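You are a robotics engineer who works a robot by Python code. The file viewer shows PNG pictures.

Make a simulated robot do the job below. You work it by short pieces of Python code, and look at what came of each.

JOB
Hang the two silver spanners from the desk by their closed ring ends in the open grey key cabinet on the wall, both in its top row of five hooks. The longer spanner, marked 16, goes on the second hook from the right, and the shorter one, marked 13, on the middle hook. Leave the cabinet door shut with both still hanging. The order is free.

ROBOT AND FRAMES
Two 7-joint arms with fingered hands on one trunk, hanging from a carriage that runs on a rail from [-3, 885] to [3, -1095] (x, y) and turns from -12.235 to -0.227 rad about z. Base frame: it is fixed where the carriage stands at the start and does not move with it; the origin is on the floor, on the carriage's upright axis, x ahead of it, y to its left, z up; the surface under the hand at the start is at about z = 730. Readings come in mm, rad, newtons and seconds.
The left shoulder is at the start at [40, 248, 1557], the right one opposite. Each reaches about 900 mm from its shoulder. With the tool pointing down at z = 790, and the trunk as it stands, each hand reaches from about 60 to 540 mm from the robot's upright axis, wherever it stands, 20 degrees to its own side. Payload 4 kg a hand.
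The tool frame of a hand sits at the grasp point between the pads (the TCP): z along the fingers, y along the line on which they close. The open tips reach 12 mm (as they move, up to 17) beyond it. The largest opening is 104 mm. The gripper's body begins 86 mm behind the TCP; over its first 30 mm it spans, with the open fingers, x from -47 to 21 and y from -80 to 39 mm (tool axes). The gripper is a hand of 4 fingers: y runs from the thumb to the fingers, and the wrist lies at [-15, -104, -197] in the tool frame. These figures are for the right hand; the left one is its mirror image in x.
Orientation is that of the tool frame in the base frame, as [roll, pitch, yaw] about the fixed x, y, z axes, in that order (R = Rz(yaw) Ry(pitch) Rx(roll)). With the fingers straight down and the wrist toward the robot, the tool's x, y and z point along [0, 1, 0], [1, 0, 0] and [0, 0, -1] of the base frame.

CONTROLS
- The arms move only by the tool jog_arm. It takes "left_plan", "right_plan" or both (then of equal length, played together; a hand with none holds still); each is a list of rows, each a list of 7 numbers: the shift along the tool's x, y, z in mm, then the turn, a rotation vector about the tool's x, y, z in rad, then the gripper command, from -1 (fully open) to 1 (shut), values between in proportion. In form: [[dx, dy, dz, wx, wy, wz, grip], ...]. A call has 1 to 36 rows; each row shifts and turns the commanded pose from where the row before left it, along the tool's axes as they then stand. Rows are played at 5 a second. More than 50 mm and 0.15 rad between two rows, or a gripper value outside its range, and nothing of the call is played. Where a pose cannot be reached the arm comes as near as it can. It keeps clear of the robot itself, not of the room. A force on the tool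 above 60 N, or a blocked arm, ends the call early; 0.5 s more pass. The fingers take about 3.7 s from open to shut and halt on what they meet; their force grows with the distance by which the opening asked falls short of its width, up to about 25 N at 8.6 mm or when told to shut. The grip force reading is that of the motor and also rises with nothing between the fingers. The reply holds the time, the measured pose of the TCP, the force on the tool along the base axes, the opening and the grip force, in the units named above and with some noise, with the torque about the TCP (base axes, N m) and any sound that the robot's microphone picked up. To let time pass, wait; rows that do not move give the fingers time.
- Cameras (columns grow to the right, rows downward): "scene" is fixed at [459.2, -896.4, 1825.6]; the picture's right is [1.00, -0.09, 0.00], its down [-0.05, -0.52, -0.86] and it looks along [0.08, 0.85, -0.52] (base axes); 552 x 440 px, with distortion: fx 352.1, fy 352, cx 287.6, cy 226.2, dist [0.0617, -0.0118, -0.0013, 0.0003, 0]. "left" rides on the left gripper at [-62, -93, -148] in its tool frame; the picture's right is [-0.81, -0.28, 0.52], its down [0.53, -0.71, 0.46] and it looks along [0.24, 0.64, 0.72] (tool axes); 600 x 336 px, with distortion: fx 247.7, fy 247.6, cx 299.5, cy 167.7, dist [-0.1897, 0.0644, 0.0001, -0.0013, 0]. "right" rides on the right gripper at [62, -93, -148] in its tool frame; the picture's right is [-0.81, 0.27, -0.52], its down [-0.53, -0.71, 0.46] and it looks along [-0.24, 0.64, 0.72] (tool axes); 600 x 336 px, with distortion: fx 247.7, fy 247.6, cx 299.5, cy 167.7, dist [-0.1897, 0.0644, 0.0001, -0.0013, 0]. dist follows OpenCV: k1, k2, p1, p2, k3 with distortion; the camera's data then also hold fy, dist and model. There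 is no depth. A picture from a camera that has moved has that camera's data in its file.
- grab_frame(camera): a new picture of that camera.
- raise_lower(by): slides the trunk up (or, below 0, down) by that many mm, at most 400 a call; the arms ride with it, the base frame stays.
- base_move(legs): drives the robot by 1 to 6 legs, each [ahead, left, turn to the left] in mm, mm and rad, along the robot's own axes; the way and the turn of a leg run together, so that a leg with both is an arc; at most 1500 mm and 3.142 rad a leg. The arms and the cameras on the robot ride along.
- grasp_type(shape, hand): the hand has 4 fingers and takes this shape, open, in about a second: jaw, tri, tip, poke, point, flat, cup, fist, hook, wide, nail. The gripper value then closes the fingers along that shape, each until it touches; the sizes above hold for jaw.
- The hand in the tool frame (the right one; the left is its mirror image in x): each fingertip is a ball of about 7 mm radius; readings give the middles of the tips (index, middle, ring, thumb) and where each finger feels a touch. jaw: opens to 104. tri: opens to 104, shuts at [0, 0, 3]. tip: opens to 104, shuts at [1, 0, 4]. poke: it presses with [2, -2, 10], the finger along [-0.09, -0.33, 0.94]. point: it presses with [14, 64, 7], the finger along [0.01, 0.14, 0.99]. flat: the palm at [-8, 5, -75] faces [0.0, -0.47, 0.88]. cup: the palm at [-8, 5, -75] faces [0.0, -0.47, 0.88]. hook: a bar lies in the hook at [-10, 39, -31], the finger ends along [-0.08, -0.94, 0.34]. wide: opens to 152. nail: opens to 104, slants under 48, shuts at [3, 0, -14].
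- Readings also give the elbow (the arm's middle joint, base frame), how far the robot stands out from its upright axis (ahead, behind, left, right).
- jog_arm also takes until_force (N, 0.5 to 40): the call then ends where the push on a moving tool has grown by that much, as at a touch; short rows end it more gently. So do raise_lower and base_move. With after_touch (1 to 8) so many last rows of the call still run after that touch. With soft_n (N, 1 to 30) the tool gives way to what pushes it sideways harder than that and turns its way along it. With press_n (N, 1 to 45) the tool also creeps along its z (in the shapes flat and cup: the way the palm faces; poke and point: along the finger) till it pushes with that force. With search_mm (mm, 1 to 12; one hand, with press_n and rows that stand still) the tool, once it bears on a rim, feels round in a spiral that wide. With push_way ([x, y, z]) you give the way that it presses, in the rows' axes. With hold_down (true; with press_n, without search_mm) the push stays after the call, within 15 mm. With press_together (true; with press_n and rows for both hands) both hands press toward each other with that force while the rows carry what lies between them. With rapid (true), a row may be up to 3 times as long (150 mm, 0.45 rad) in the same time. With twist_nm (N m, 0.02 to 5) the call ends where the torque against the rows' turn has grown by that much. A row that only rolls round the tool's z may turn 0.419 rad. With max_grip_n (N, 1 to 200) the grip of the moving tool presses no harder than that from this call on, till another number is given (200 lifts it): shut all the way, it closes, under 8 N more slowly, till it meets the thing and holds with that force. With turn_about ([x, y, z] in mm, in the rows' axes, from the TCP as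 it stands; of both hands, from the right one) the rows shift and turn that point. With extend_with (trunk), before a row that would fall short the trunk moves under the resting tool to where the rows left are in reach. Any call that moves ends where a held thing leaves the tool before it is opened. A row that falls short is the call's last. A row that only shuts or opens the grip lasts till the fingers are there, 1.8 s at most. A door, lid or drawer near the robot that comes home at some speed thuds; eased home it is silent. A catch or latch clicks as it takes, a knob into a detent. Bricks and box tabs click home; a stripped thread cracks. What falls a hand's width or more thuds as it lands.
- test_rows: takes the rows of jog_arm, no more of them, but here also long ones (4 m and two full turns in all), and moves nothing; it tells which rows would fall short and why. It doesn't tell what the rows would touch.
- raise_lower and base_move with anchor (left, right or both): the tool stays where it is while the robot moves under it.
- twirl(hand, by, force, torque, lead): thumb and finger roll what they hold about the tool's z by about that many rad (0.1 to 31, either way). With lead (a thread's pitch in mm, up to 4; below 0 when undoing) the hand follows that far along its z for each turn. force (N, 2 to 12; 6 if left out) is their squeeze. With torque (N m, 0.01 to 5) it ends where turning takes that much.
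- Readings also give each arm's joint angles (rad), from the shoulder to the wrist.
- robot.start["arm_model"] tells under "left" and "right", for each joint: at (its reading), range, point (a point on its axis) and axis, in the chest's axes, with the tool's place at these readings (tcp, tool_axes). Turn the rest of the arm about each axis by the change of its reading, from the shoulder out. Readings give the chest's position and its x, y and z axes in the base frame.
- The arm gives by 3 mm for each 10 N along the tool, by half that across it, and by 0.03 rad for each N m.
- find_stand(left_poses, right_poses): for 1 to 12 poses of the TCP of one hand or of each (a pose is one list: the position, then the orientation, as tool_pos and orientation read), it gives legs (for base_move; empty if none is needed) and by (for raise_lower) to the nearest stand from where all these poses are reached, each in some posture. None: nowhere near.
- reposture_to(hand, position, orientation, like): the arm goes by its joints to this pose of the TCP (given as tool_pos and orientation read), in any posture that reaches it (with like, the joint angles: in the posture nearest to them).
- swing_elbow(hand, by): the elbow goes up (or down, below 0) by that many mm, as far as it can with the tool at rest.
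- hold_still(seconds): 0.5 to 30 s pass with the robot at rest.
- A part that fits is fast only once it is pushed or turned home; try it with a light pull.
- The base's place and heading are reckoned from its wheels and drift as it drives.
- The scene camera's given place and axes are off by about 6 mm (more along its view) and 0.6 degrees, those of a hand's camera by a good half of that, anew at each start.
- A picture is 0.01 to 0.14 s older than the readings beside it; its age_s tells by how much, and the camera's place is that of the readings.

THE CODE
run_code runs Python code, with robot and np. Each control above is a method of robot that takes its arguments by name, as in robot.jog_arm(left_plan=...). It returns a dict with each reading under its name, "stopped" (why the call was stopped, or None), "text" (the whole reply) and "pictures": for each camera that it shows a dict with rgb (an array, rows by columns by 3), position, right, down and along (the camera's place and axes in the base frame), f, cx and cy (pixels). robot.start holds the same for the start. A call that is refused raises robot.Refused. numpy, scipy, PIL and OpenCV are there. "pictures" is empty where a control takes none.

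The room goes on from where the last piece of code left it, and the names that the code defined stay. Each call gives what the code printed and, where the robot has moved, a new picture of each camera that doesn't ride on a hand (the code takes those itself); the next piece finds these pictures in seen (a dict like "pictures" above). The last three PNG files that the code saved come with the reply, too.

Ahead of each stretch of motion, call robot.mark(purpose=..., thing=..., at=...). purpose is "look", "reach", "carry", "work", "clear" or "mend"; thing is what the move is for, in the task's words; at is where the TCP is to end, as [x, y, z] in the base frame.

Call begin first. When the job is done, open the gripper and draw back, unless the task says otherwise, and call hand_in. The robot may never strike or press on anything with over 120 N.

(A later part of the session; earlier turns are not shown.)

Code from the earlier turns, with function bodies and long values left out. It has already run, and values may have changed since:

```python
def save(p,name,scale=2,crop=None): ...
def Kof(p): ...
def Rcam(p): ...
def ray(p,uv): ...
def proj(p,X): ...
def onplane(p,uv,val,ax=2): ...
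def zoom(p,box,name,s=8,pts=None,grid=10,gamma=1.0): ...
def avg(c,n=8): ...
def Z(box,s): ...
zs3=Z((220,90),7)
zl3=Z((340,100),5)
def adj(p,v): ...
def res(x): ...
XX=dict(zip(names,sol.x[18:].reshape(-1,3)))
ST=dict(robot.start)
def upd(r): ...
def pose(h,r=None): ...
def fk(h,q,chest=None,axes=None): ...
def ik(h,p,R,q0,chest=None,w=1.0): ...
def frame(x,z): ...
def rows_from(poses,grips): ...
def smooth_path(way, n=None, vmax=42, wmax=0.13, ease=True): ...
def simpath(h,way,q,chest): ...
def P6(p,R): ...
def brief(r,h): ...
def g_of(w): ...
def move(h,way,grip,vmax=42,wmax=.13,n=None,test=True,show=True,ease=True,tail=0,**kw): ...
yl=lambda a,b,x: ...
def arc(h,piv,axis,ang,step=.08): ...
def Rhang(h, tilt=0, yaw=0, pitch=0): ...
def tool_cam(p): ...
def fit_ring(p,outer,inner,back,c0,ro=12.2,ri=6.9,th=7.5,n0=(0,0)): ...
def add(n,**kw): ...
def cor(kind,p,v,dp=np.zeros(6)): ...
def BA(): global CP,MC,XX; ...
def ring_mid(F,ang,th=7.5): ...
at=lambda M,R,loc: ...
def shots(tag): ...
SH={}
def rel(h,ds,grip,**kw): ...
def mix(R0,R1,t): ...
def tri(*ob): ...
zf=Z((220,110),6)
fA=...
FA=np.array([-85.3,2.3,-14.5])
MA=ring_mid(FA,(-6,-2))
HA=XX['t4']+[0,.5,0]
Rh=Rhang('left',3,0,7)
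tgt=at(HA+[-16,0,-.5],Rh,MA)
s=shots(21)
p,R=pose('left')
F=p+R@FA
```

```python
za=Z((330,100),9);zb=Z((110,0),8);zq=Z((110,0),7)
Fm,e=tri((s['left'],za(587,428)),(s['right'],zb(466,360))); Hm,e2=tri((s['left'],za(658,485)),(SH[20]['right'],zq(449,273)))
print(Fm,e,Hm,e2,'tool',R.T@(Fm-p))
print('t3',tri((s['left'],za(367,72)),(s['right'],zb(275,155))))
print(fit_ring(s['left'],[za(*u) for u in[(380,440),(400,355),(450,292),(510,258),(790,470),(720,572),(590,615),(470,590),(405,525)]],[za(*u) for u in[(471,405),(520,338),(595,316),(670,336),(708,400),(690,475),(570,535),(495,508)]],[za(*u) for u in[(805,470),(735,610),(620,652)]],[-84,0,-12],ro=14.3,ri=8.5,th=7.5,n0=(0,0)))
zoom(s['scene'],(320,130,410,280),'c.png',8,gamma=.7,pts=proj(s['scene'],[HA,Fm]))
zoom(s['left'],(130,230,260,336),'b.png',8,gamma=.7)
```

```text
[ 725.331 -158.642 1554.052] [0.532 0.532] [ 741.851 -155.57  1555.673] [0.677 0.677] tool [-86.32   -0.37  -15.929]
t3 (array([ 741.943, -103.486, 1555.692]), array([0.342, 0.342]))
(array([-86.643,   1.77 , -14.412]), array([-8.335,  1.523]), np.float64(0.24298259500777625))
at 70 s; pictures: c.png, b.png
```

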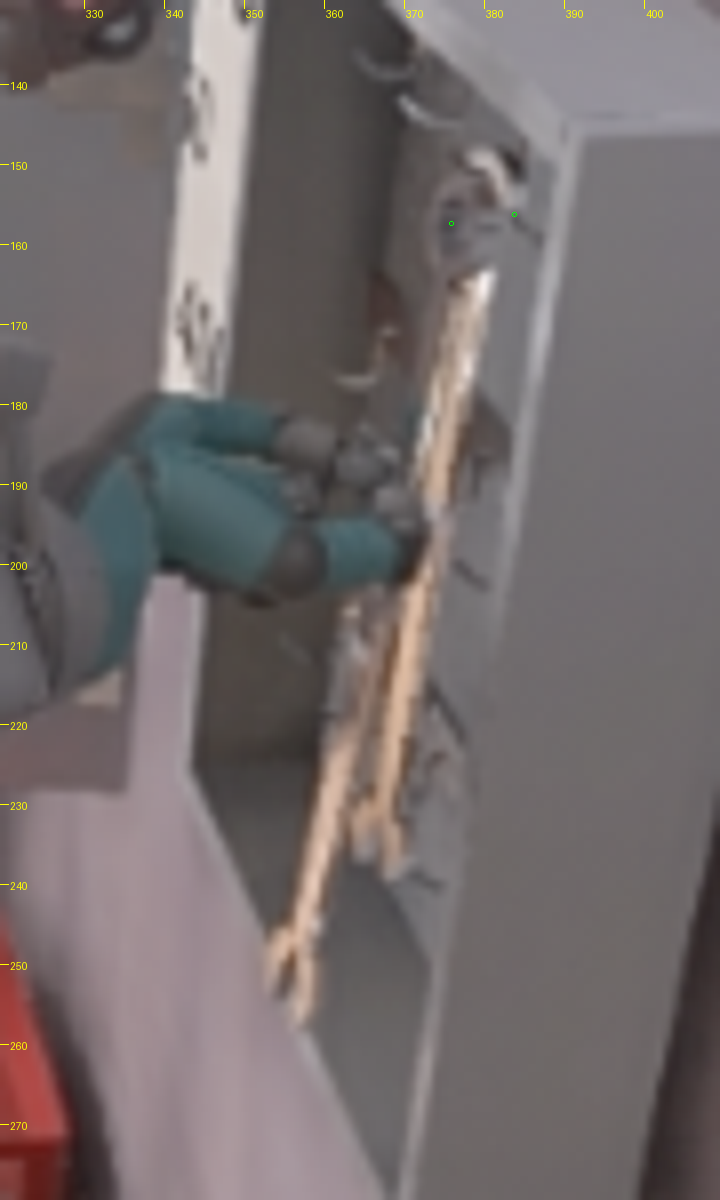

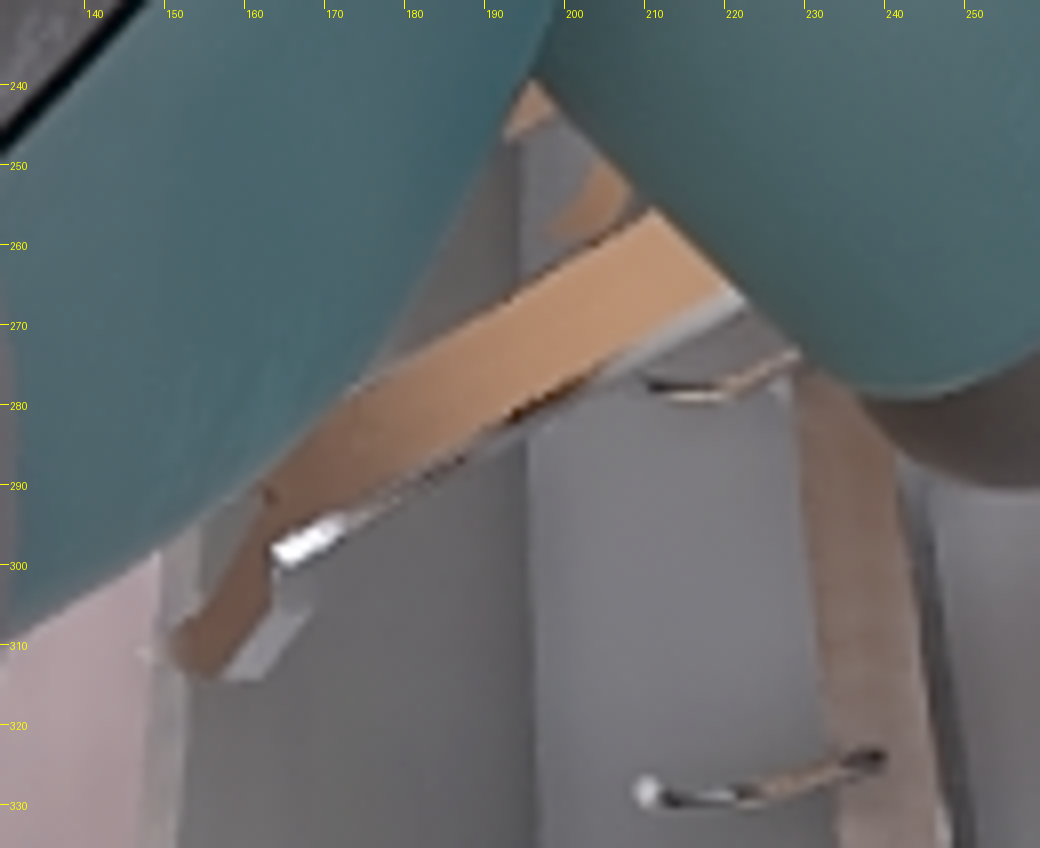

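```python
r=rel('left',[(1,.7,.7),(3,1.5,1.3),(6,1.8,1.5),(9,1.8,1.3),(12,1.8,.6),(15,1.6,-.5),(17.5,1.4,-1.5)],1)
s=shots(22); p,R=pose('left'); FA=np.array([-86.3,0,-15.7]); F=p+R@FA; print(F)
zoom(s['left'],(330,80,470,200),'a.png',9,gamma=1,pts=proj(s['left'],[Hm,F]))
zoom(s['right'],(110,0,230,170),'b.png',8,gamma=.7,pts=proj(s['right'],[Hm,F]))
zoom(s['scene'],(320,130,410,280),'c.png',8,gamma=.7)
```

```text
t 71.9 stop None | left [747.4, -160.4, 1468.6] [-2.723, 1.434, -2.725] F [0.3, 0.7, -1.0] T [0.0, -0.02, -0.03] w 11.7 gf 7.6
  tips [[-3.2, 10.9, -14.3], [9.5, -1.4, -59.2], [25.1, -3.3, -64.8], [-2.2, -13.9, -15.2]] q [1.045, -0.026, -0.71, 1.344, 2.433, 1.588, -0.599] elb [336.5, -42.5, 1314.9] chest [1.2, -262.6, 1456.2]
  extra {'left_touch': [[1.3, 7.2, -8.5], None, None, [0.0, -9.5, -8.4]], "left joints allow a turn about the tool's z of": [3.84, -1.745]}
[ 742.585 -155.552 1556.05 ]
at 72 s; pictures: scene, a.png, b.png, c.png
```

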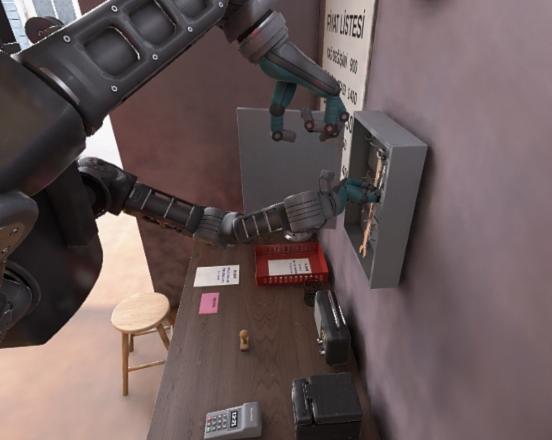

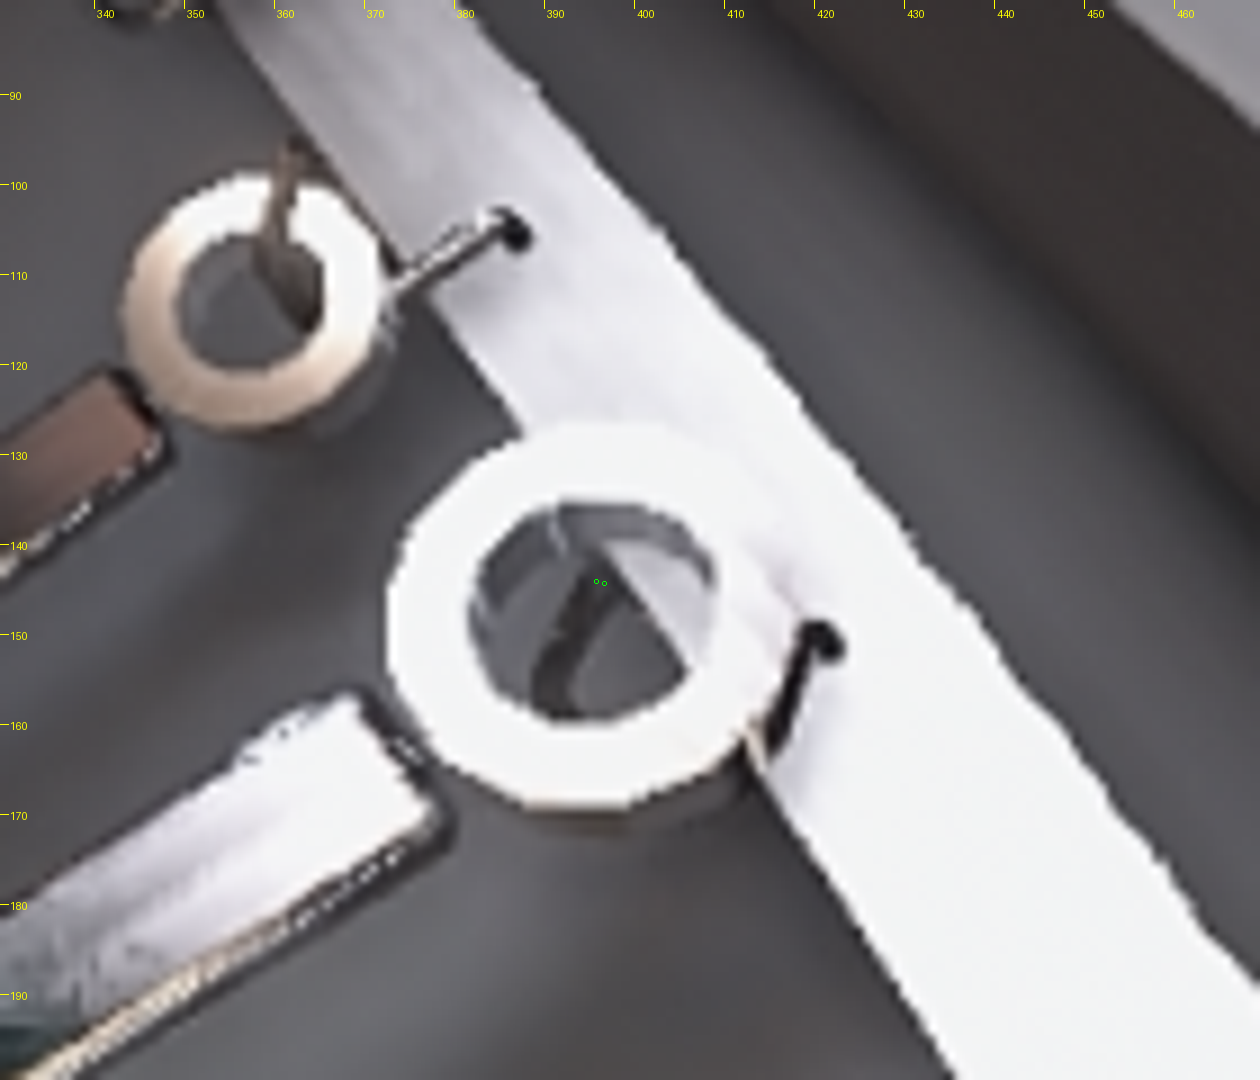

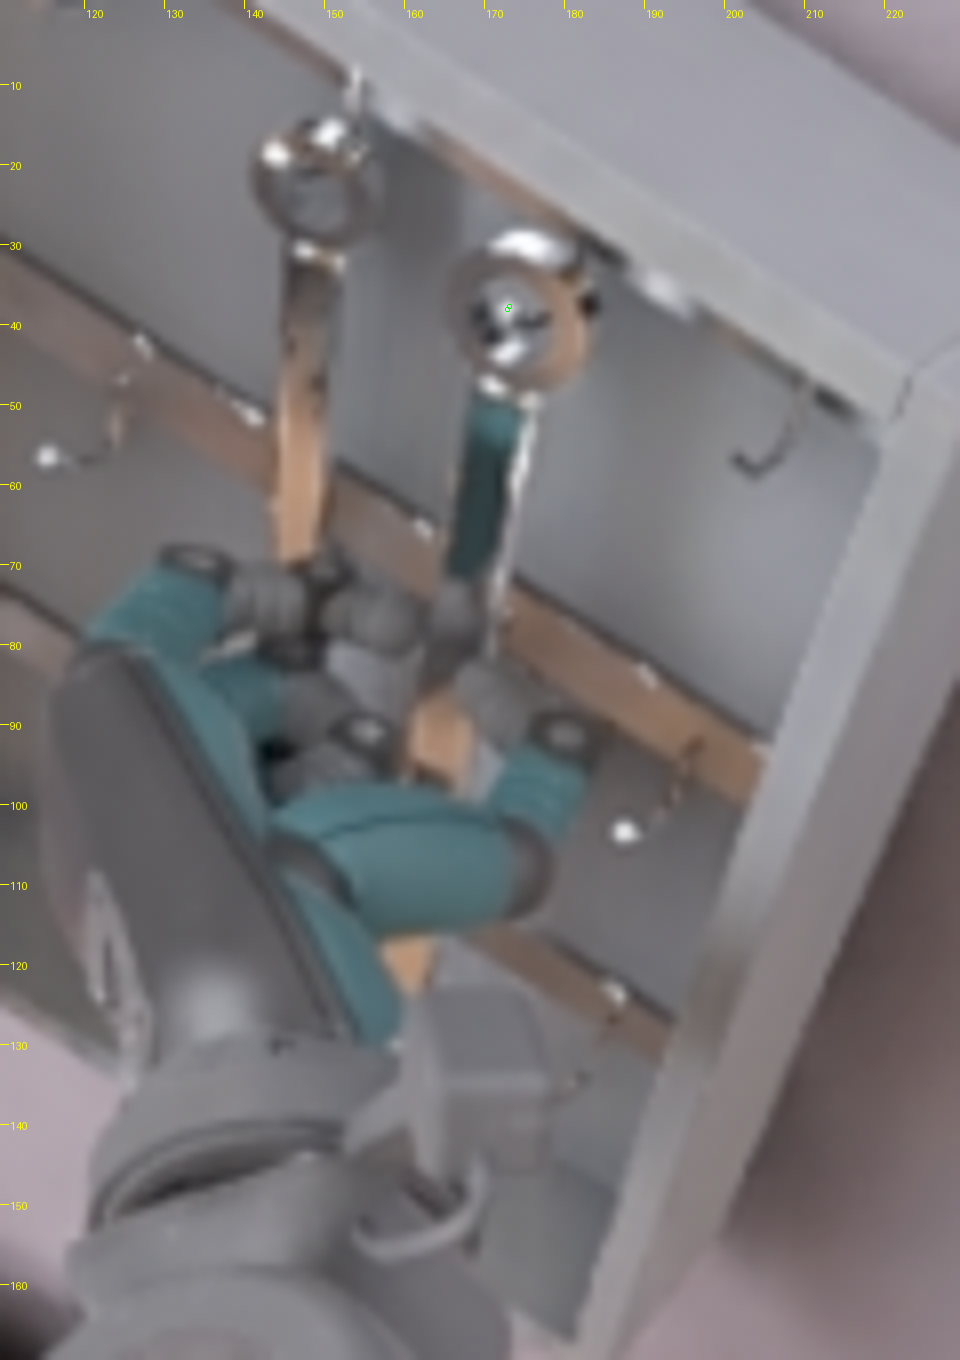

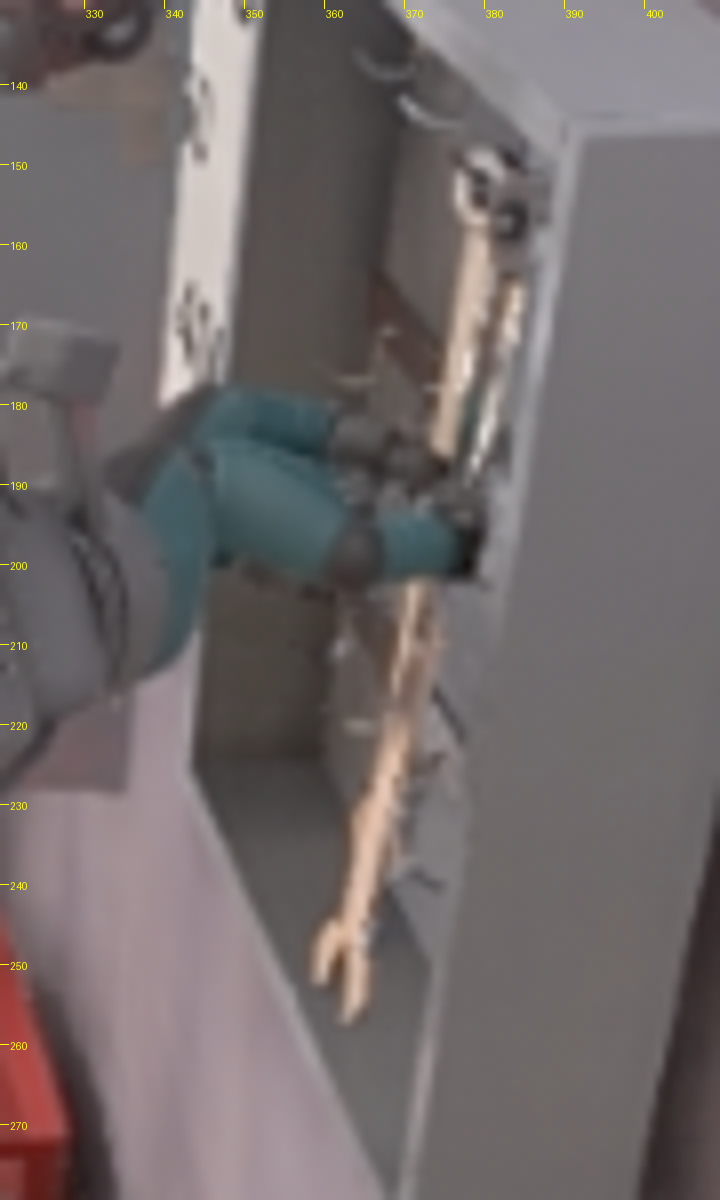

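```python
MA=ring_mid(FA,(-8,1.5)); p,R=pose('left'); M0=p+R@MA; print(M0)
r=move('left',[at(M0+[1,-2.5,-4.5],Rhang('left',6.5,0,7),MA),at(M0+[7.5,-3.5,-12],Rhang('left',7,0,4),MA)],1,n=8,until_force=5)
s=shots(23); p,R=pose('left'); print(p+R@MA)
zoom(s['left'],(130,60,470,336),'a.png',4,gamma=.8,pts=proj(s['left'],[Hm,XX['m4'],XX['b4']]))
zoom(s['right'],(110,0,230,170),'b.png',8,gamma=.7,pts=proj(s['right'],[Hm,XX['m4'],XX['b4']]))
zoom(s['scene'],(320,130,410,280),'c.png',8,gamma=.7,pts=proj(s['scene'],[Hm,XX['m4'],XX['b4']]))
```

```text
[ 746.255 -155.057 1555.462]
t 73.9 stop None | left [758.6, -169.6, 1456.8] [-2.095, 1.432, -2.104] F [0.2, 0.8, 2.0] T [0.0, -0.01, 0.0] w 11.8 gf 7.0
  tips [[-3.2, 10.9, -14.3], [9.5, -1.4, -59.2], [25.1, -3.3, -64.8], [-3.2, -13.9, -14.8]] q [1.073, -0.026, -0.766, 1.269, 2.466, 1.564, -0.442] elb [338.1, -43.0, 1324.0] chest [1.4, -262.5, 1456.6]
  extra {'left_touch': [[0.6, 5.9, -8.9], None, None, [-0.6, -9.1, -7.8]], "left joints allow a turn about the tool's z of": [3.84, -1.571]}
[ 752.707 -158.654 1542.941]
at 74 s; pictures: scene, a.png, b.png, c.png
```

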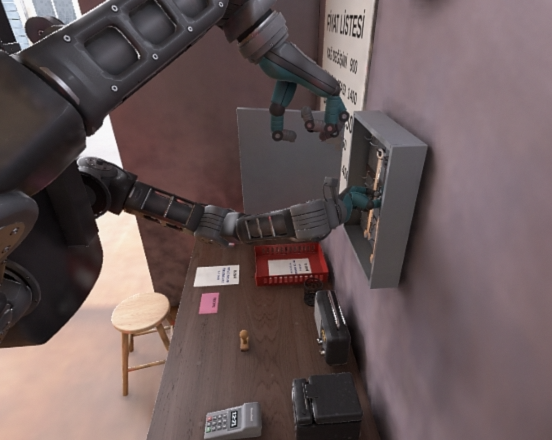

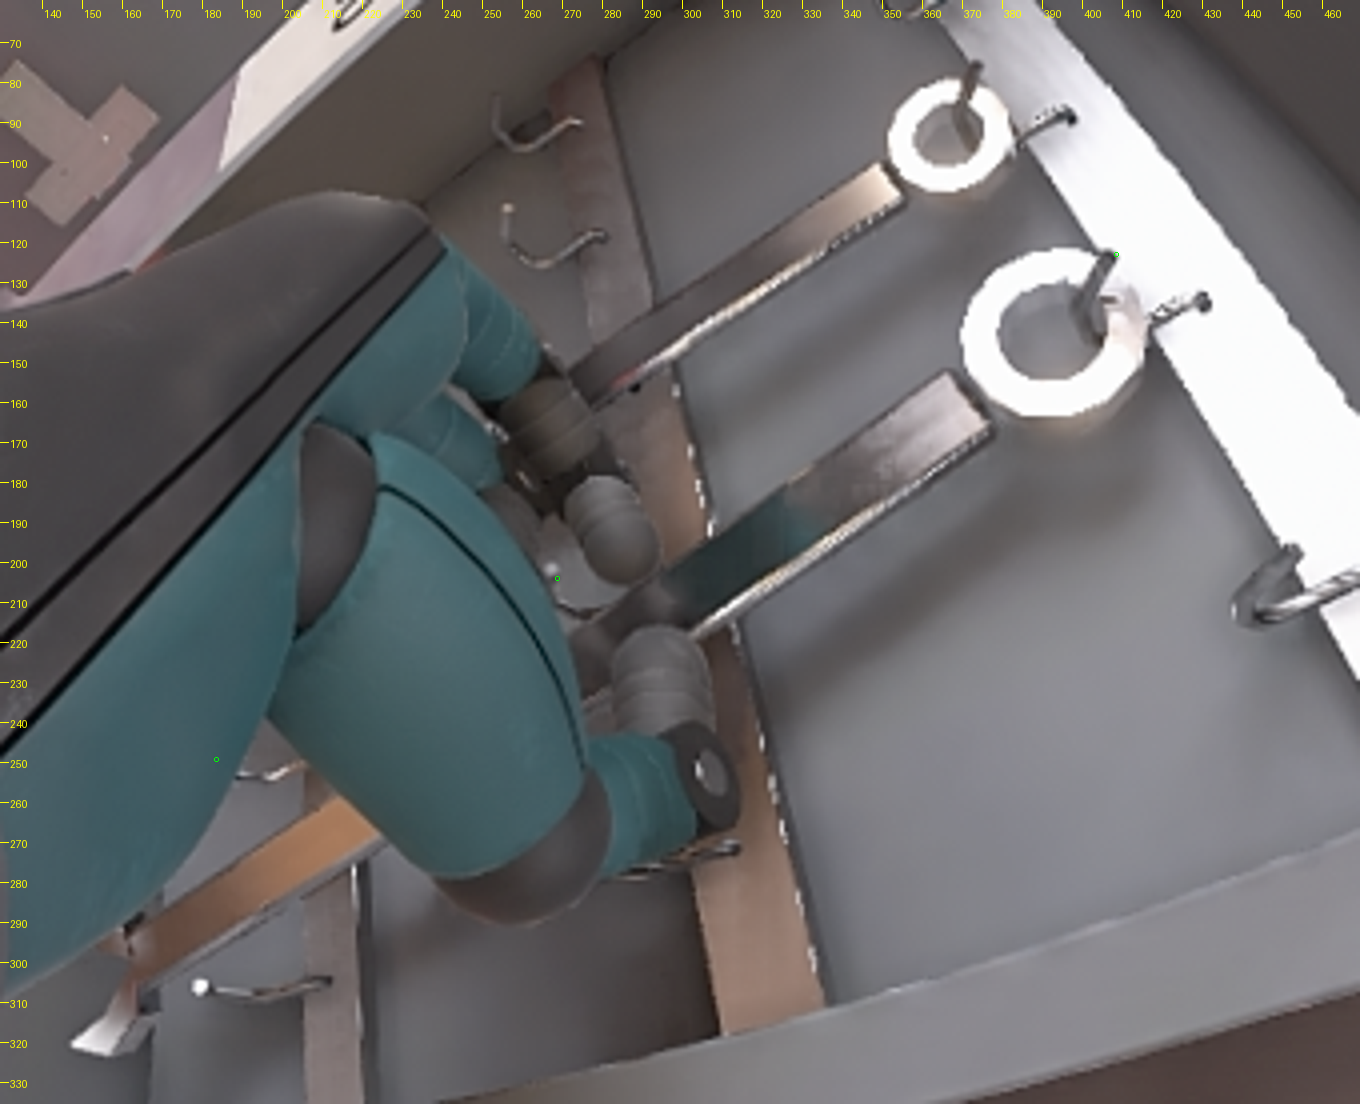

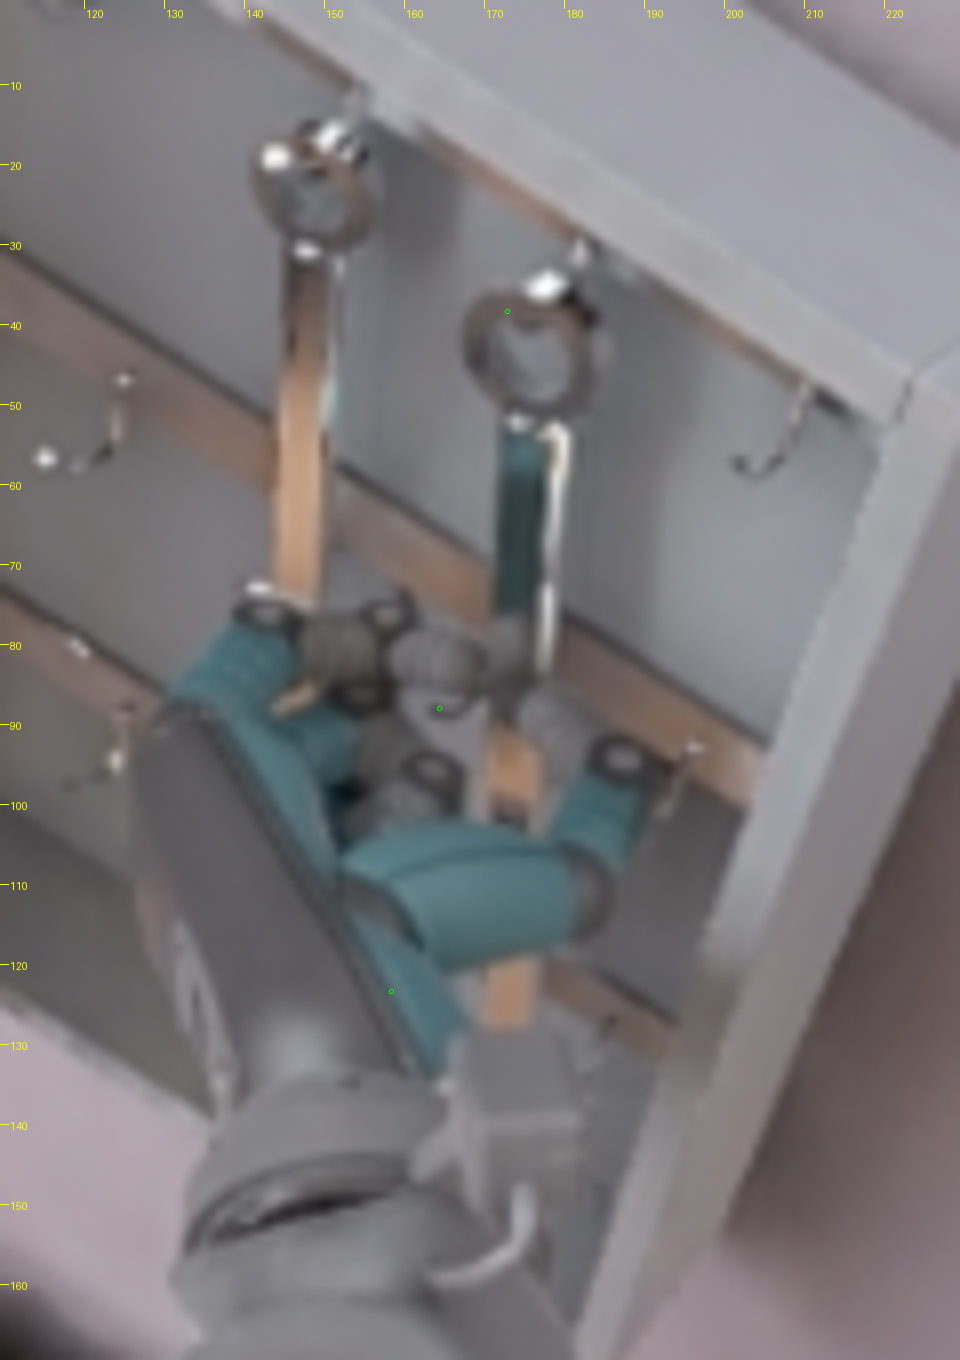

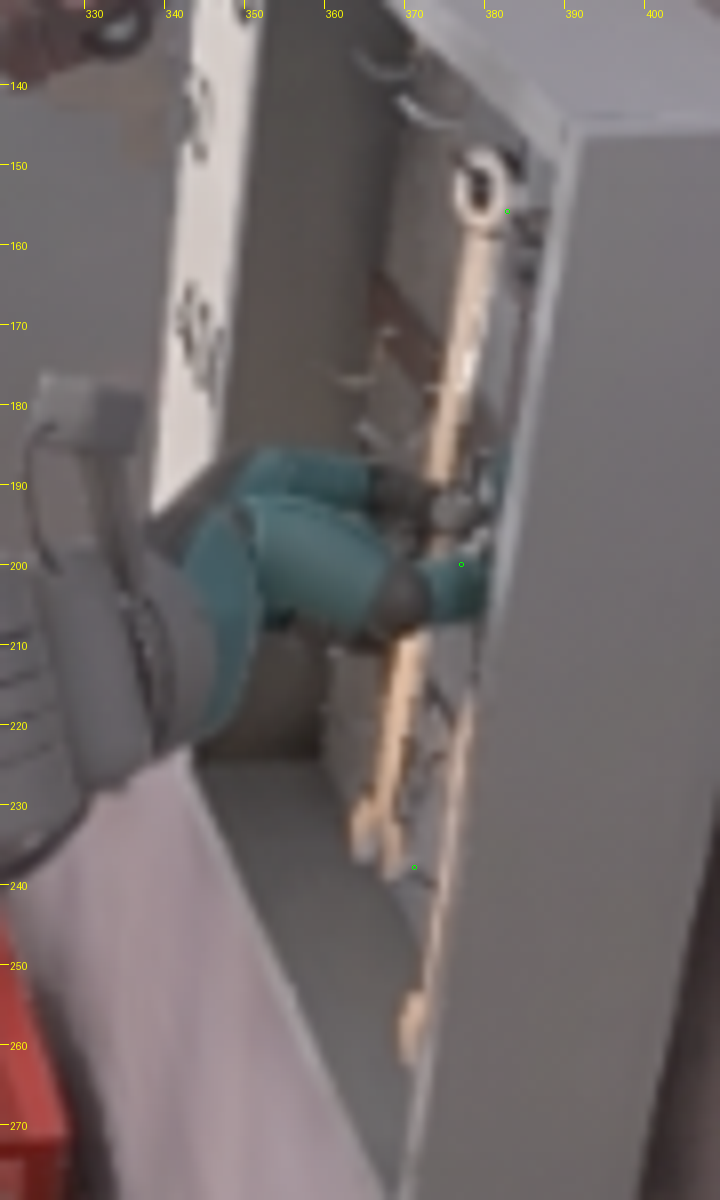

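```python
robot.mark(purpose='clear',thing='longer spanner, marked 16',at=[670,-169,1459])
gs=[g_of(w) for w in(15,18,21,24,28,31,33,33,33,33,33,33)]
r=rel('left',[(0,0,0),(0,0,0),(0,0,0),(-.2,0,.2),(-.5,0,.5),(-1,0,1),(-4,0,1.5),(-12,1,2),(-28,1,2),(-52,1,2),(-75,1,2),(-88,1,2)],gs)
s=shots(24)
save(s['left'],'a.png',2)
zoom(s['right'],(110,0,230,170),'b.png',8,gamma=.7)
zoom(s['scene'],(320,130,410,280),'c.png',8,gamma=.7)
```

```text
t 77.4 stop None | left [672.3, -169.2, 1457.7] [-2.106, 1.431, -2.115] F [0.0, -0.5, 0.1] T [0.01, 0.0, -0.02] w 32.2 gf 0.2
  tips [[-2.2, 23.4, -14.3], [9.6, -3.8, -47.4], [25.0, -7.3, -56.5], [-1.8, -23.6, -15.2]] q [0.939, 0.056, -0.806, 1.651, 2.424, 1.77, -0.555] elb [314.2, -17.2, 1281.0] chest [1.5, -260.6, 1456.8]
  extra {"left joints allow a turn about the tool's z of": [3.665, -1.396]}
at 77 s; pictures: scene, a.png, b.png, c.png
```

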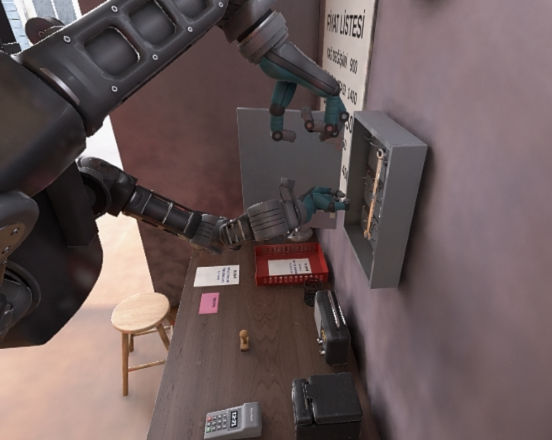

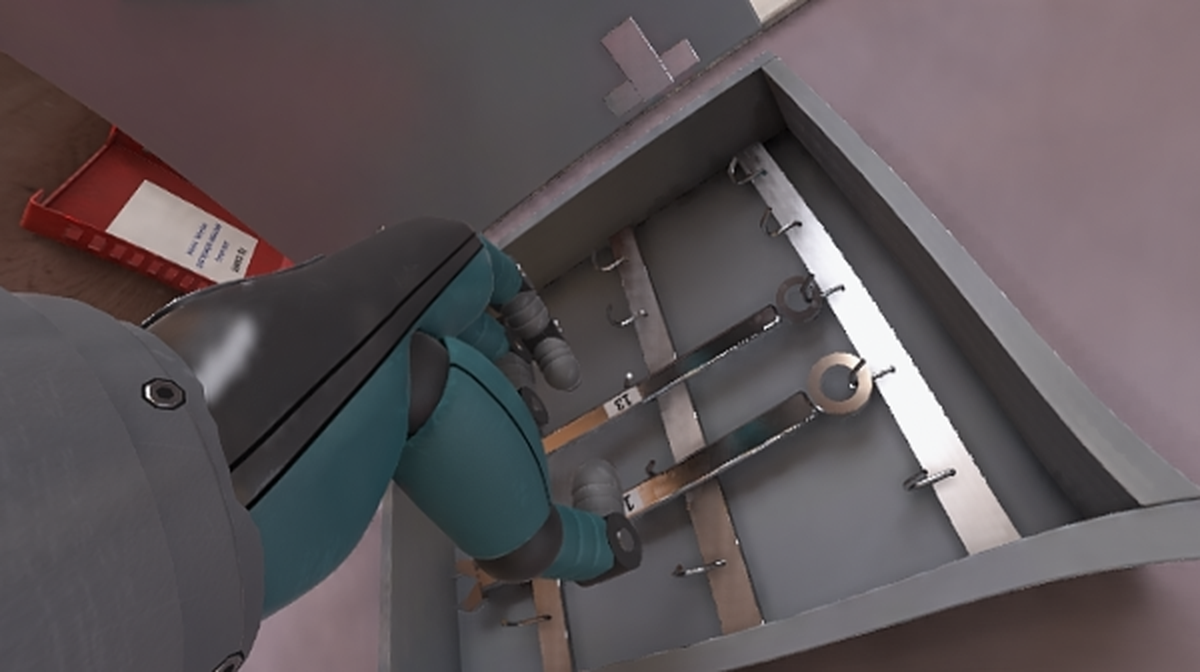

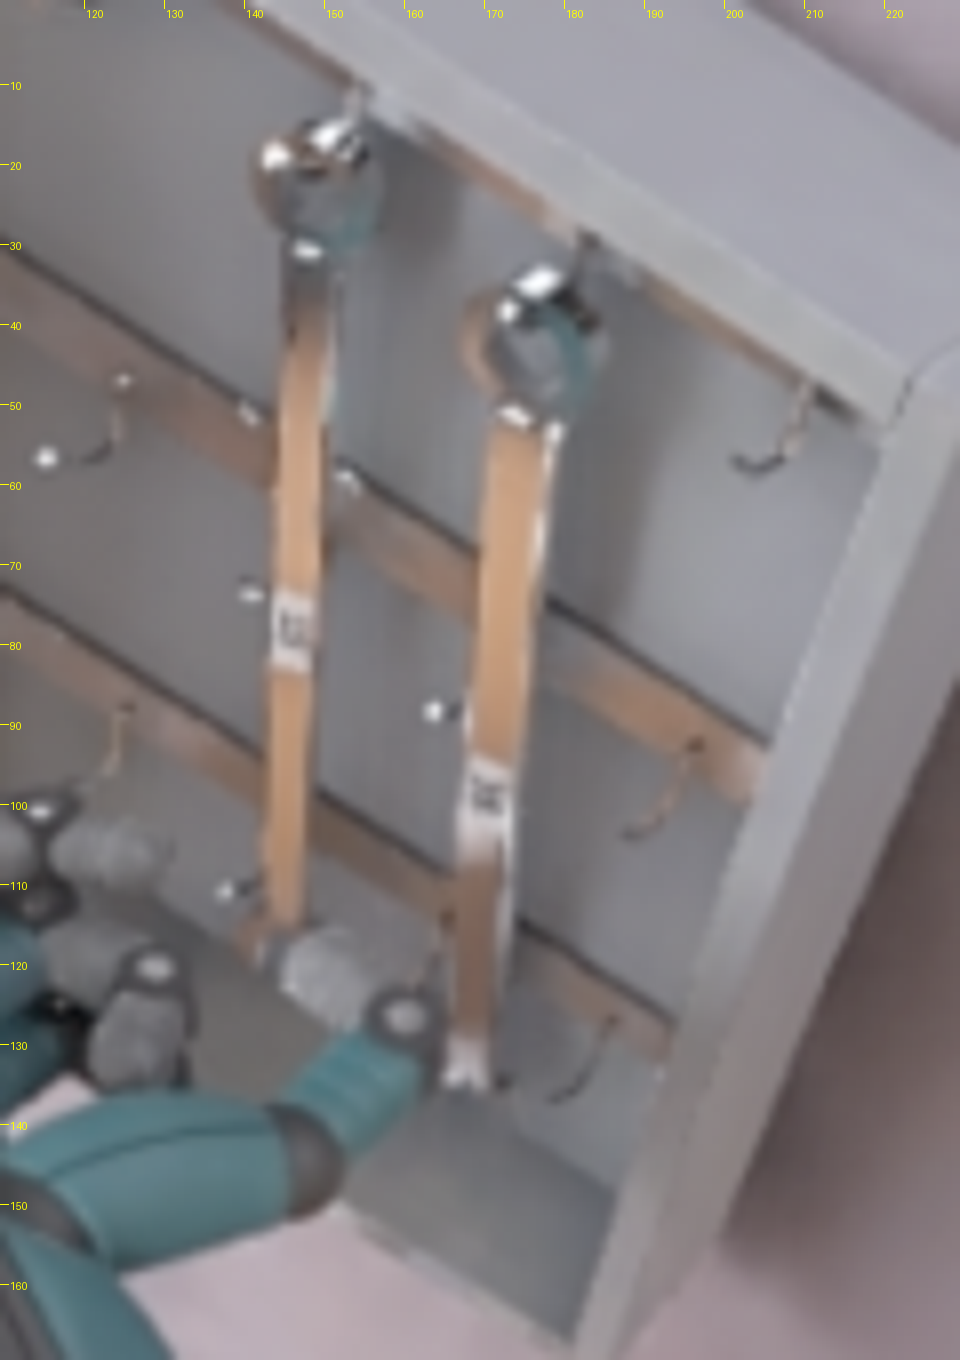

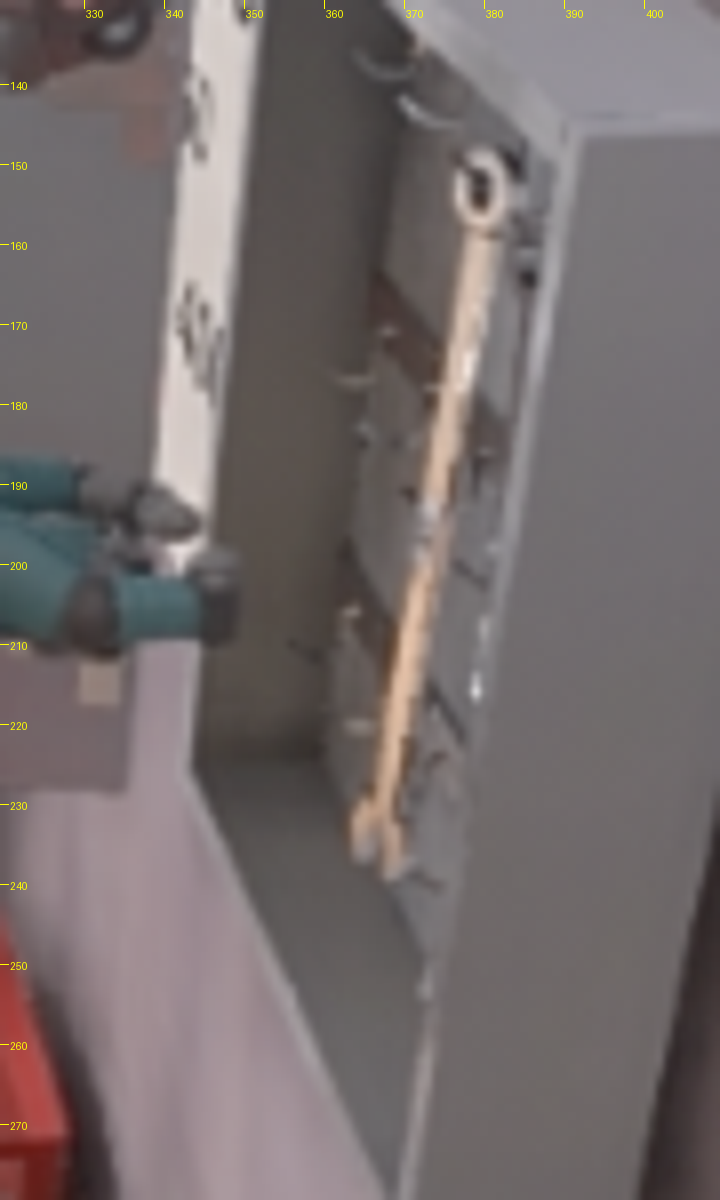

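```python
zt=1610
dp=[onplane(CP['left'],zl3(*u),zt) for u in [(102,113),(174,82),(358,1178),(485,1178)]]; print(np.array(dp))
print(onplane(CP['scene'],zs3(118,132),zt),onplane(CP['scene'],zs3(176,918),XX['doorBH'][2]),XX['doorBH'])
u0=(dp[3]-dp[1]+dp[2]-dp[0])[:2]; u0/=np.linalg.norm(u0); A0=np.degrees(np.arctan2(-u0[0],-u0[1])); print('open',A0)
c,sn=np.cos(np.radians(A0)),np.sin(np.radians(A0)); Q=np.array([[c,sn],[-sn,c]])
hinge=np.linalg.solve(np.eye(2)-Q,dp[1][:2]-Q@np.array([720,44.])); print('hinge',hinge)
U=lambda a:np.array([-np.sin(np.radians(a)),-np.cos(np.radians(a)),0]); N=lambda a:np.array([-np.cos(np.radians(a)),np.sin(np.radians(a)),0])
H3=np.r_[hinge,0]; print('outer face offset',[(d-H3)@N(A0) for d in dp])
off=np.mean([(dp[i]-H3)@N(A0) for i in(0,2)])
def door_dist(X,a):
    d=X-H3; l=np.array([d@U(a),d@N(a),X[2]]); lo=np.array([0,off-16,1252]); hi=np.array([299,off,1610])
    return np.linalg.norm(np.maximum(0,np.maximum(lo-l,l-hi)))
def clear(q,a):
    t,R,pts=fk('left',q); e,w=pts[3],pts[5]
    return dict(fore=round(min(door_dist(e+(w-e)*k,a) for k in np.linspace(0,1,9))-58),cam=round(door_dist(t+R@[-62,-93,-148],a)-35),palm=round(min(door_dist(t+R@[x,y,z],a) for x in(-24,47) for y in(-55,41) for z in(-129,-20))),tip=round(door_dist(t+R@[0,0,3],a)-7))
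def push_pose(a,gap=0,rho=205,z=1320):
    R=Rhang('left',0,np.interp(a,[0,105],[-5,-80]),0)
    ball=H3+rho*U(a)+(off+7+gap)*N(a)+[0,0,z]
    return ball-R@np.array([-2.6,.3,3.4]),R
way=[pose('left'),(np.array([590,-120,1230.]),Rhang('left',3,-15,5)),(np.array([520,40,1120.]),Rhang('left',0,-45,0)),(np.array([510,175,1160.]),Rhang('left',0,-72,0)),push_pose(A0,60)]
ps=smooth_path(way); q=np.array(ST['left_joint angles'])
for i,(p,R) in enumerate(ps):
    q,e=ik('left',p,R,q); print(i,p.round(),q.round(2),round(e,1),fk('left',q)[2][[3,5]].round().tolist(),clear(q,A0))
for a in np.arange(A0,-1,-10.4):
    p,R=push_pose(a); q,e=ik('left',p,R,q); print(round(a),p.round(),q.round(2),round(e,1),fk('left',q)[2][[3,5]].round().tolist(),clear(q,a))
print(robot.test_rows(left_plan=rows_from(ps+[push_pose(a) for a in np.linspace(A0,0,8)],[-1]*40))['text'])
```

```text
[[ 696.325   45.594 1610.   ]
 [ 692.693   30.541 1610.   ]
 [ 517.151   92.095 1610.   ]
 [ 511.977   77.705 1610.   ]]
[ 408.602   98.522 1610.   ] [ 408.583  104.449 1255.256] [ 693.797   30.191 1255.256]
open 104.58821574125798
hinge [701.144  47.826]
outer face offset [np.float64(-3.3740760631734683), np.float64(-18.85574240470542), np.float64(-3.500338689424253), np.float64(-18.729479778454593)]
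0 [ 672. -169. 1458.] [ 0.94  0.05 -0.81  1.65  2.42  1.77 -0.55] 0.0 [[317.0, -18.0, 1282.0], [474.0, -272.0, 1469.0]] {'fore': 94, 'cam': 279, 'palm': 160, 'tip': 192}
1 [ 668. -169. 1442.] [ 0.9   0.07 -0.82  1.68  2.42  1.76 -0.54] 0.0 [[310.0, -11.0, 1272.0], [468.0, -269.0, 1453.0]] {'fore': 93, 'cam': 279, 'palm': 161, 'tip': 193}
2 [ 658. -167. 1411.] [ 0.83  0.12 -0.85  1.73  2.41  1.73 -0.51] 0.0 [[295.0, 4.0, 1253.0], [456.0, -262.0, 1422.0]] {'fore': 92, 'cam': 277, 'palm': 161, 'tip': 193}
3 [ 645. -162. 1370.] [ 0.74  0.19 -0.88  1.8   2.4   1.69 -0.45] 0.0 [[273.0, 26.0, 1231.0], [439.0, -248.0, 1379.0]] {'fore': 98, 'cam': 271, 'palm': 158, 'tip': 191}
4 [ 632. -155. 1331.] [ 0.65  0.27 -0.91  1.86  2.39  1.64 -0.4 ] 0.0 [[250.0, 50.0, 1214.0], [422.0, -232.0, 1339.0]] {'fore': 106, 'cam': 263, 'palm': 154, 'tip': 187}
5 [ 619. -145. 1295.] [ 0.58  0.35 -0.94  1.9   2.38  1.58 -0.33] 0.0 [[228.0, 74.0, 1204.0], [406.0, -214.0, 1302.0]] {'fore': 113, 'cam': 252, 'palm': 147, 'tip': 181}
6 [ 605. -134. 1263.] [ 0.51  0.43 -0.96  1.93  2.36  1.52 -0.27] 0.0 [[205.0, 99.0, 1198.0], [390.0, -194.0, 1268.0]] {'fore': 120, 'cam': 240, 'palm': 139, 'tip': 174}
7 [ 592. -122. 1233.] [ 0.45  0.51 -0.98  1.96  2.34  1.46 -0.2 ] 0.0 [[185.0, 123.0, 1197.0], [374.0, -172.0, 1238.0]] {'fore': 123, 'cam': 226, 'palm': 129, 'tip': 166}
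8 [ 577. -104. 1206.] [ 0.38  0.64 -0.99  1.99  2.33  1.34 -0.09] 0.0 [[160.0, 159.0, 1206.0], [355.0, -134.0, 1207.0]] {'fore': 123, 'cam': 199, 'palm': 106, 'tip': 159}
9 [ 561.  -77. 1177.] [ 0.32  0.79 -1.01  2.01  2.27  1.19  0.07] 0.0 [[134.0, 199.0, 1227.0], [337.0, -84.0, 1174.0]] {'fore': 119, 'cam': 162, 'palm': 84, 'tip': 149}
10 [ 545.  -43. 1151.] [ 0.26  0.94 -1.02  1.99  2.17  1.05  0.27] 0.0 [[112.0, 234.0, 1255.0], [321.0, -28.0, 1144.0]] {'fore': 115, 'cam': 120, 'palm': 81, 'tip': 142}
11 [ 531.   -6. 1131.] [ 0.22  1.07 -1.04  1.94  2.02  0.94  0.52] 0.0 [[97.0, 259.0, 1285.0], [310.0, 31.0, 1120.0]] {'fore': 114, 'cam': 84, 'palm': 96, 'tip': 137}
12 [ 522.   30. 1121.] [ 0.22  1.17 -1.06  1.87  1.83  0.85  0.79] 0.0 [[89.0, 276.0, 1312.0], [306.0, 89.0, 1107.0]] {'fore': 117, 'cam': 63, 'palm': 107, 'tip': 132}
13 [ 517.   68. 1122.] [ 0.25  1.27 -1.09  1.79  1.59  0.78  1.11] 0.0 [[85.0, 289.0, 1341.0], [310.0, 152.0, 1107.0]] {'fore': 122, 'cam': 55, 'palm': 108, 'tip': 123}
14 [ 514.  114. 1130.] [ 0.31  1.35 -1.14  1.67  1.28  0.77  1.5 ] 0.0 [[84.0, 298.0, 1367.0], [319.0, 223.0, 1115.0]] {'fore': 137, 'cam': 72, 'palm': 98, 'tip': 116}
15 [ 511.  155. 1143.] [ 0.39  1.39 -1.19  1.53  0.97  0.83  1.85] 0.0 [[85.0, 301.0, 1380.0], [331.0, 287.0, 1128.0]] {'fore': 164, 'cam': 110, 'palm': 94, 'tip': 116}
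16 [ 510.  175. 1158.] [ 0.47  1.39 -1.21  1.41  0.73  0.91  2.11] 0.0 [[91.0, 301.0, 1384.0], [348.0, 328.0, 1143.0]] {'fore': 181, 'cam': 137, 'palm': 95, 'tip': 113}
17 [ 510.  175. 1181.] [ 0.5   1.42 -1.21  1.43  0.66  0.91  2.18] 0.0 [[88.0, 304.0, 1395.0], [355.0, 335.0, 1166.0]] {'fore': 179, 'cam': 139, 'palm': 82, 'tip': 97}
18 [ 512.  174. 1217.] [ 0.54  1.48 -1.19  1.49  0.61  0.9   2.27] 0.0 [[81.0, 308.0, 1414.0], [362.0, 339.0, 1202.0]] {'fore': 172, 'cam': 141, 'palm': 69, 'tip': 76}
19 [ 514.  171. 1262.] [ 0.59  1.55 -1.15  1.55  0.55  0.87  2.37] 0.0 [[72.0, 311.0, 1434.0], [370.0, 341.0, 1247.0]] {'fore': 167, 'cam': 142, 'palm': 68, 'tip': 66}
20 [ 516.  167. 1298.] [ 0.62  1.59 -1.11  1.6   0.49  0.85  2.47] 0.0 [[65.0, 313.0, 1447.0], [376.0, 341.0, 1283.0]] {'fore': 166, 'cam': 140, 'palm': 66, 'tip': 62}
21 [ 518.  164. 1317.] [ 0.64  1.61 -1.08  1.62  0.46  0.84  2.52] 0.0 [[62.0, 313.0, 1453.0], [380.0, 340.0, 1302.0]] {'fore': 164, 'cam': 139, 'palm': 65, 'tip': 60}
105 [ 503.  106. 1317.] [ 0.64  1.65 -1.12  1.82  0.59  0.71  2.36] 0.0 [[53.0, 313.0, 1464.0], [365.0, 282.0, 1302.0]] {'fore': 110, 'cam': 83, 'palm': 5, 'tip': 0}
94 [ 496.   69. 1317.] [ 0.69  1.7  -1.2   2.03  0.98  0.55  1.96] 0.0 [[41.0, 313.0, 1475.0], [336.0, 226.0, 1302.0]] {'fore': 115, 'cam': 88, 'palm': 8, 'tip': 0}
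84 [ 495.   32. 1317.] [ 0.7   1.69 -1.23  2.2   1.54  0.49  1.37] 0.0 [[44.0, 313.0, 1470.0], [317.0, 166.0, 1302.0]] {'fore': 119, 'cam': 93, 'palm': 11, 'tip': 0}
73 [ 502.   -5. 1317.] [ 0.69  1.6  -1.22  2.31  2.09  0.58  0.78] 0.0 [[62.0, 313.0, 1448.0], [307.0, 105.0, 1302.0]] {'fore': 124, 'cam': 97, 'palm': 14, 'tip': 0}
63 [ 514.  -40. 1317.] [ 0.73  1.44 -1.24  2.37  2.41  0.79  0.39] 0.0 [[96.0, 306.0, 1410.0], [308.0, 44.0, 1302.0]] {'fore': 129, 'cam': 102, 'palm': 17, 'tip': 0}
53 [ 533.  -72. 1317.] [ 0.76  1.23 -1.26  2.36  2.55  1.03  0.16] 0.0 [[142.0, 284.0, 1366.0], [317.0, -15.0, 1302.0]] {'fore': 134, 'cam': 107, 'palm': 20, 'tip': 0}
42 [ 558. -100. 1317.] [ 0.79  1.01 -1.26  2.28  2.6   1.24  0.02] 0.0 [[188.0, 248.0, 1326.0], [336.0, -72.0, 1302.0]] {'fore': 138, 'cam': 112, 'palm': 23, 'tip': 0}
32 [ 587. -123. 1317.] [ 0.83  0.81 -1.26  2.16  2.6   1.42 -0.06] 0.0 [[229.0, 202.0, 1298.0], [364.0, -124.0, 1302.0]] {'fore': 143, 'cam': 117, 'palm': 26, 'tip': 0}
21 [ 620. -141. 1317.] [ 0.87  0.63 -1.26  1.99  2.58  1.54 -0.1 ] 0.0 [[261.0, 154.0, 1283.0], [399.0, -171.0, 1302.0]] {'fore': 148, 'cam': 122, 'palm': 29, 'tip': 0}
11 [ 655. -152. 1317.] [ 0.91  0.47 -1.25  1.79  2.57  1.62 -0.11] 0.0 [[287.0, 107.0, 1279.0], [440.0, -210.0, 1302.0]] {'fore': 153, 'cam': 126, 'palm': 29, 'tip': 0}
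1 [ 692. -157. 1317.] [ 0.96  0.32 -1.23  1.56  2.55  1.66 -0.1 ] 0.0 [[308.0, 62.0, 1284.0], [486.0, -242.0, 1302.0]] {'fore': 158, 'cam': 131, 'palm': 27, 'tip': 0}
every row is in reach
left fingertips at the last pose, as now bent (base frame): [[682.0, -133.0, 1320.0], [647.0, -157.0, 1309.0], [638.0, -159.0, 1293.0], [677.0, -180.0, 1320.0]]
at 77 s; pictures: scene
```

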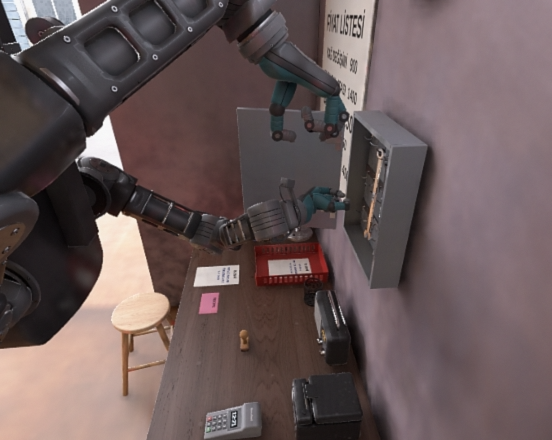

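```python
lj,e=tri((SH[19]['left'],(543/2,116/2)),(SH[20]['left'],(517/2,69/2))); lb,e2=tri((SH[19]['left'],(430/2,190/2)),(CP['scene'],(297,231))); print(lj,e,lb,e2)
def plane(p,a,b): o,d1=ray(p,a);_,d2=ray(p,b); n=np.cross(d1,d2); return n/np.linalg.norm(n)
d=np.cross(plane(SH[19]['left'],(543/2,116/2),(524/2,2)),plane(SH[20]['left'],(517/2,69/2),(505/2,2))); d/=np.linalg.norm(d); d*=np.sign(d[2]); print(d,lj+300*d)
if lj[1]>700 and (lj+300*d)[1]>560:
    robot.mark(purpose='reach',thing='cabinet door',at=[503,106,1317])
    r=upd(robot.grasp_type(shape='poke',hand='left')); brief(r,'left')
    way[-1]=push_pose(A0,45)
    r=move('left',way[1:],-1)
    s=shots(25); save(s['left'],'a.png',2); save(s['right'],'b.png',2)
```

```text
[ 720.906  820.913 1002.258] [1.85 1.85] [664.798 803.771 776.228] [1.663 1.663]
[-0.803  0.193  0.563] [ 479.904  878.832 1171.264]
t 79.0 stop None | left [672.4, -169.4, 1457.9] [-2.106, 1.431, -2.115] F [0.3, 0.4, 0.8] T [0.02, 0.01, -0.01] w 0.0 gf 0.1
  tips [[-2.0, 2.3, 3.5], [8.8, -3.6, -41.4], [25.1, -6.6, -51.4], [-13.8, 0.9, -36.9]] q [0.939, 0.056, -0.806, 1.649, 2.424, 1.77, -0.555] elb [314.2, -17.2, 1281.0] chest [1.5, -260.6, 1456.8]
t 83.7 stop None | left [514.4, 150.9, 1316.6] [2.754, 1.563, 1.366] F [0.4, -0.1, 1.0] T [0.0, 0.02, 0.04] w 0.0 gf 0.0
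  tips [[-3.3, -1.3, 3.1], [10.0, -3.8, -46.9], [24.9, -6.9, -55.1], [-6.6, -4.1, -41.5]] q [0.539, 1.625, -1.002, 1.665, 0.503, 0.806, 2.47] elb [59.1, 310.8, 1457.7] chest [1.5, -260.6, 1457.0]
  extra {"left joints allow a turn about the tool's z of": [1.92, -0.349]}
at 84 s; pictures: scene, a.png, b.png
```

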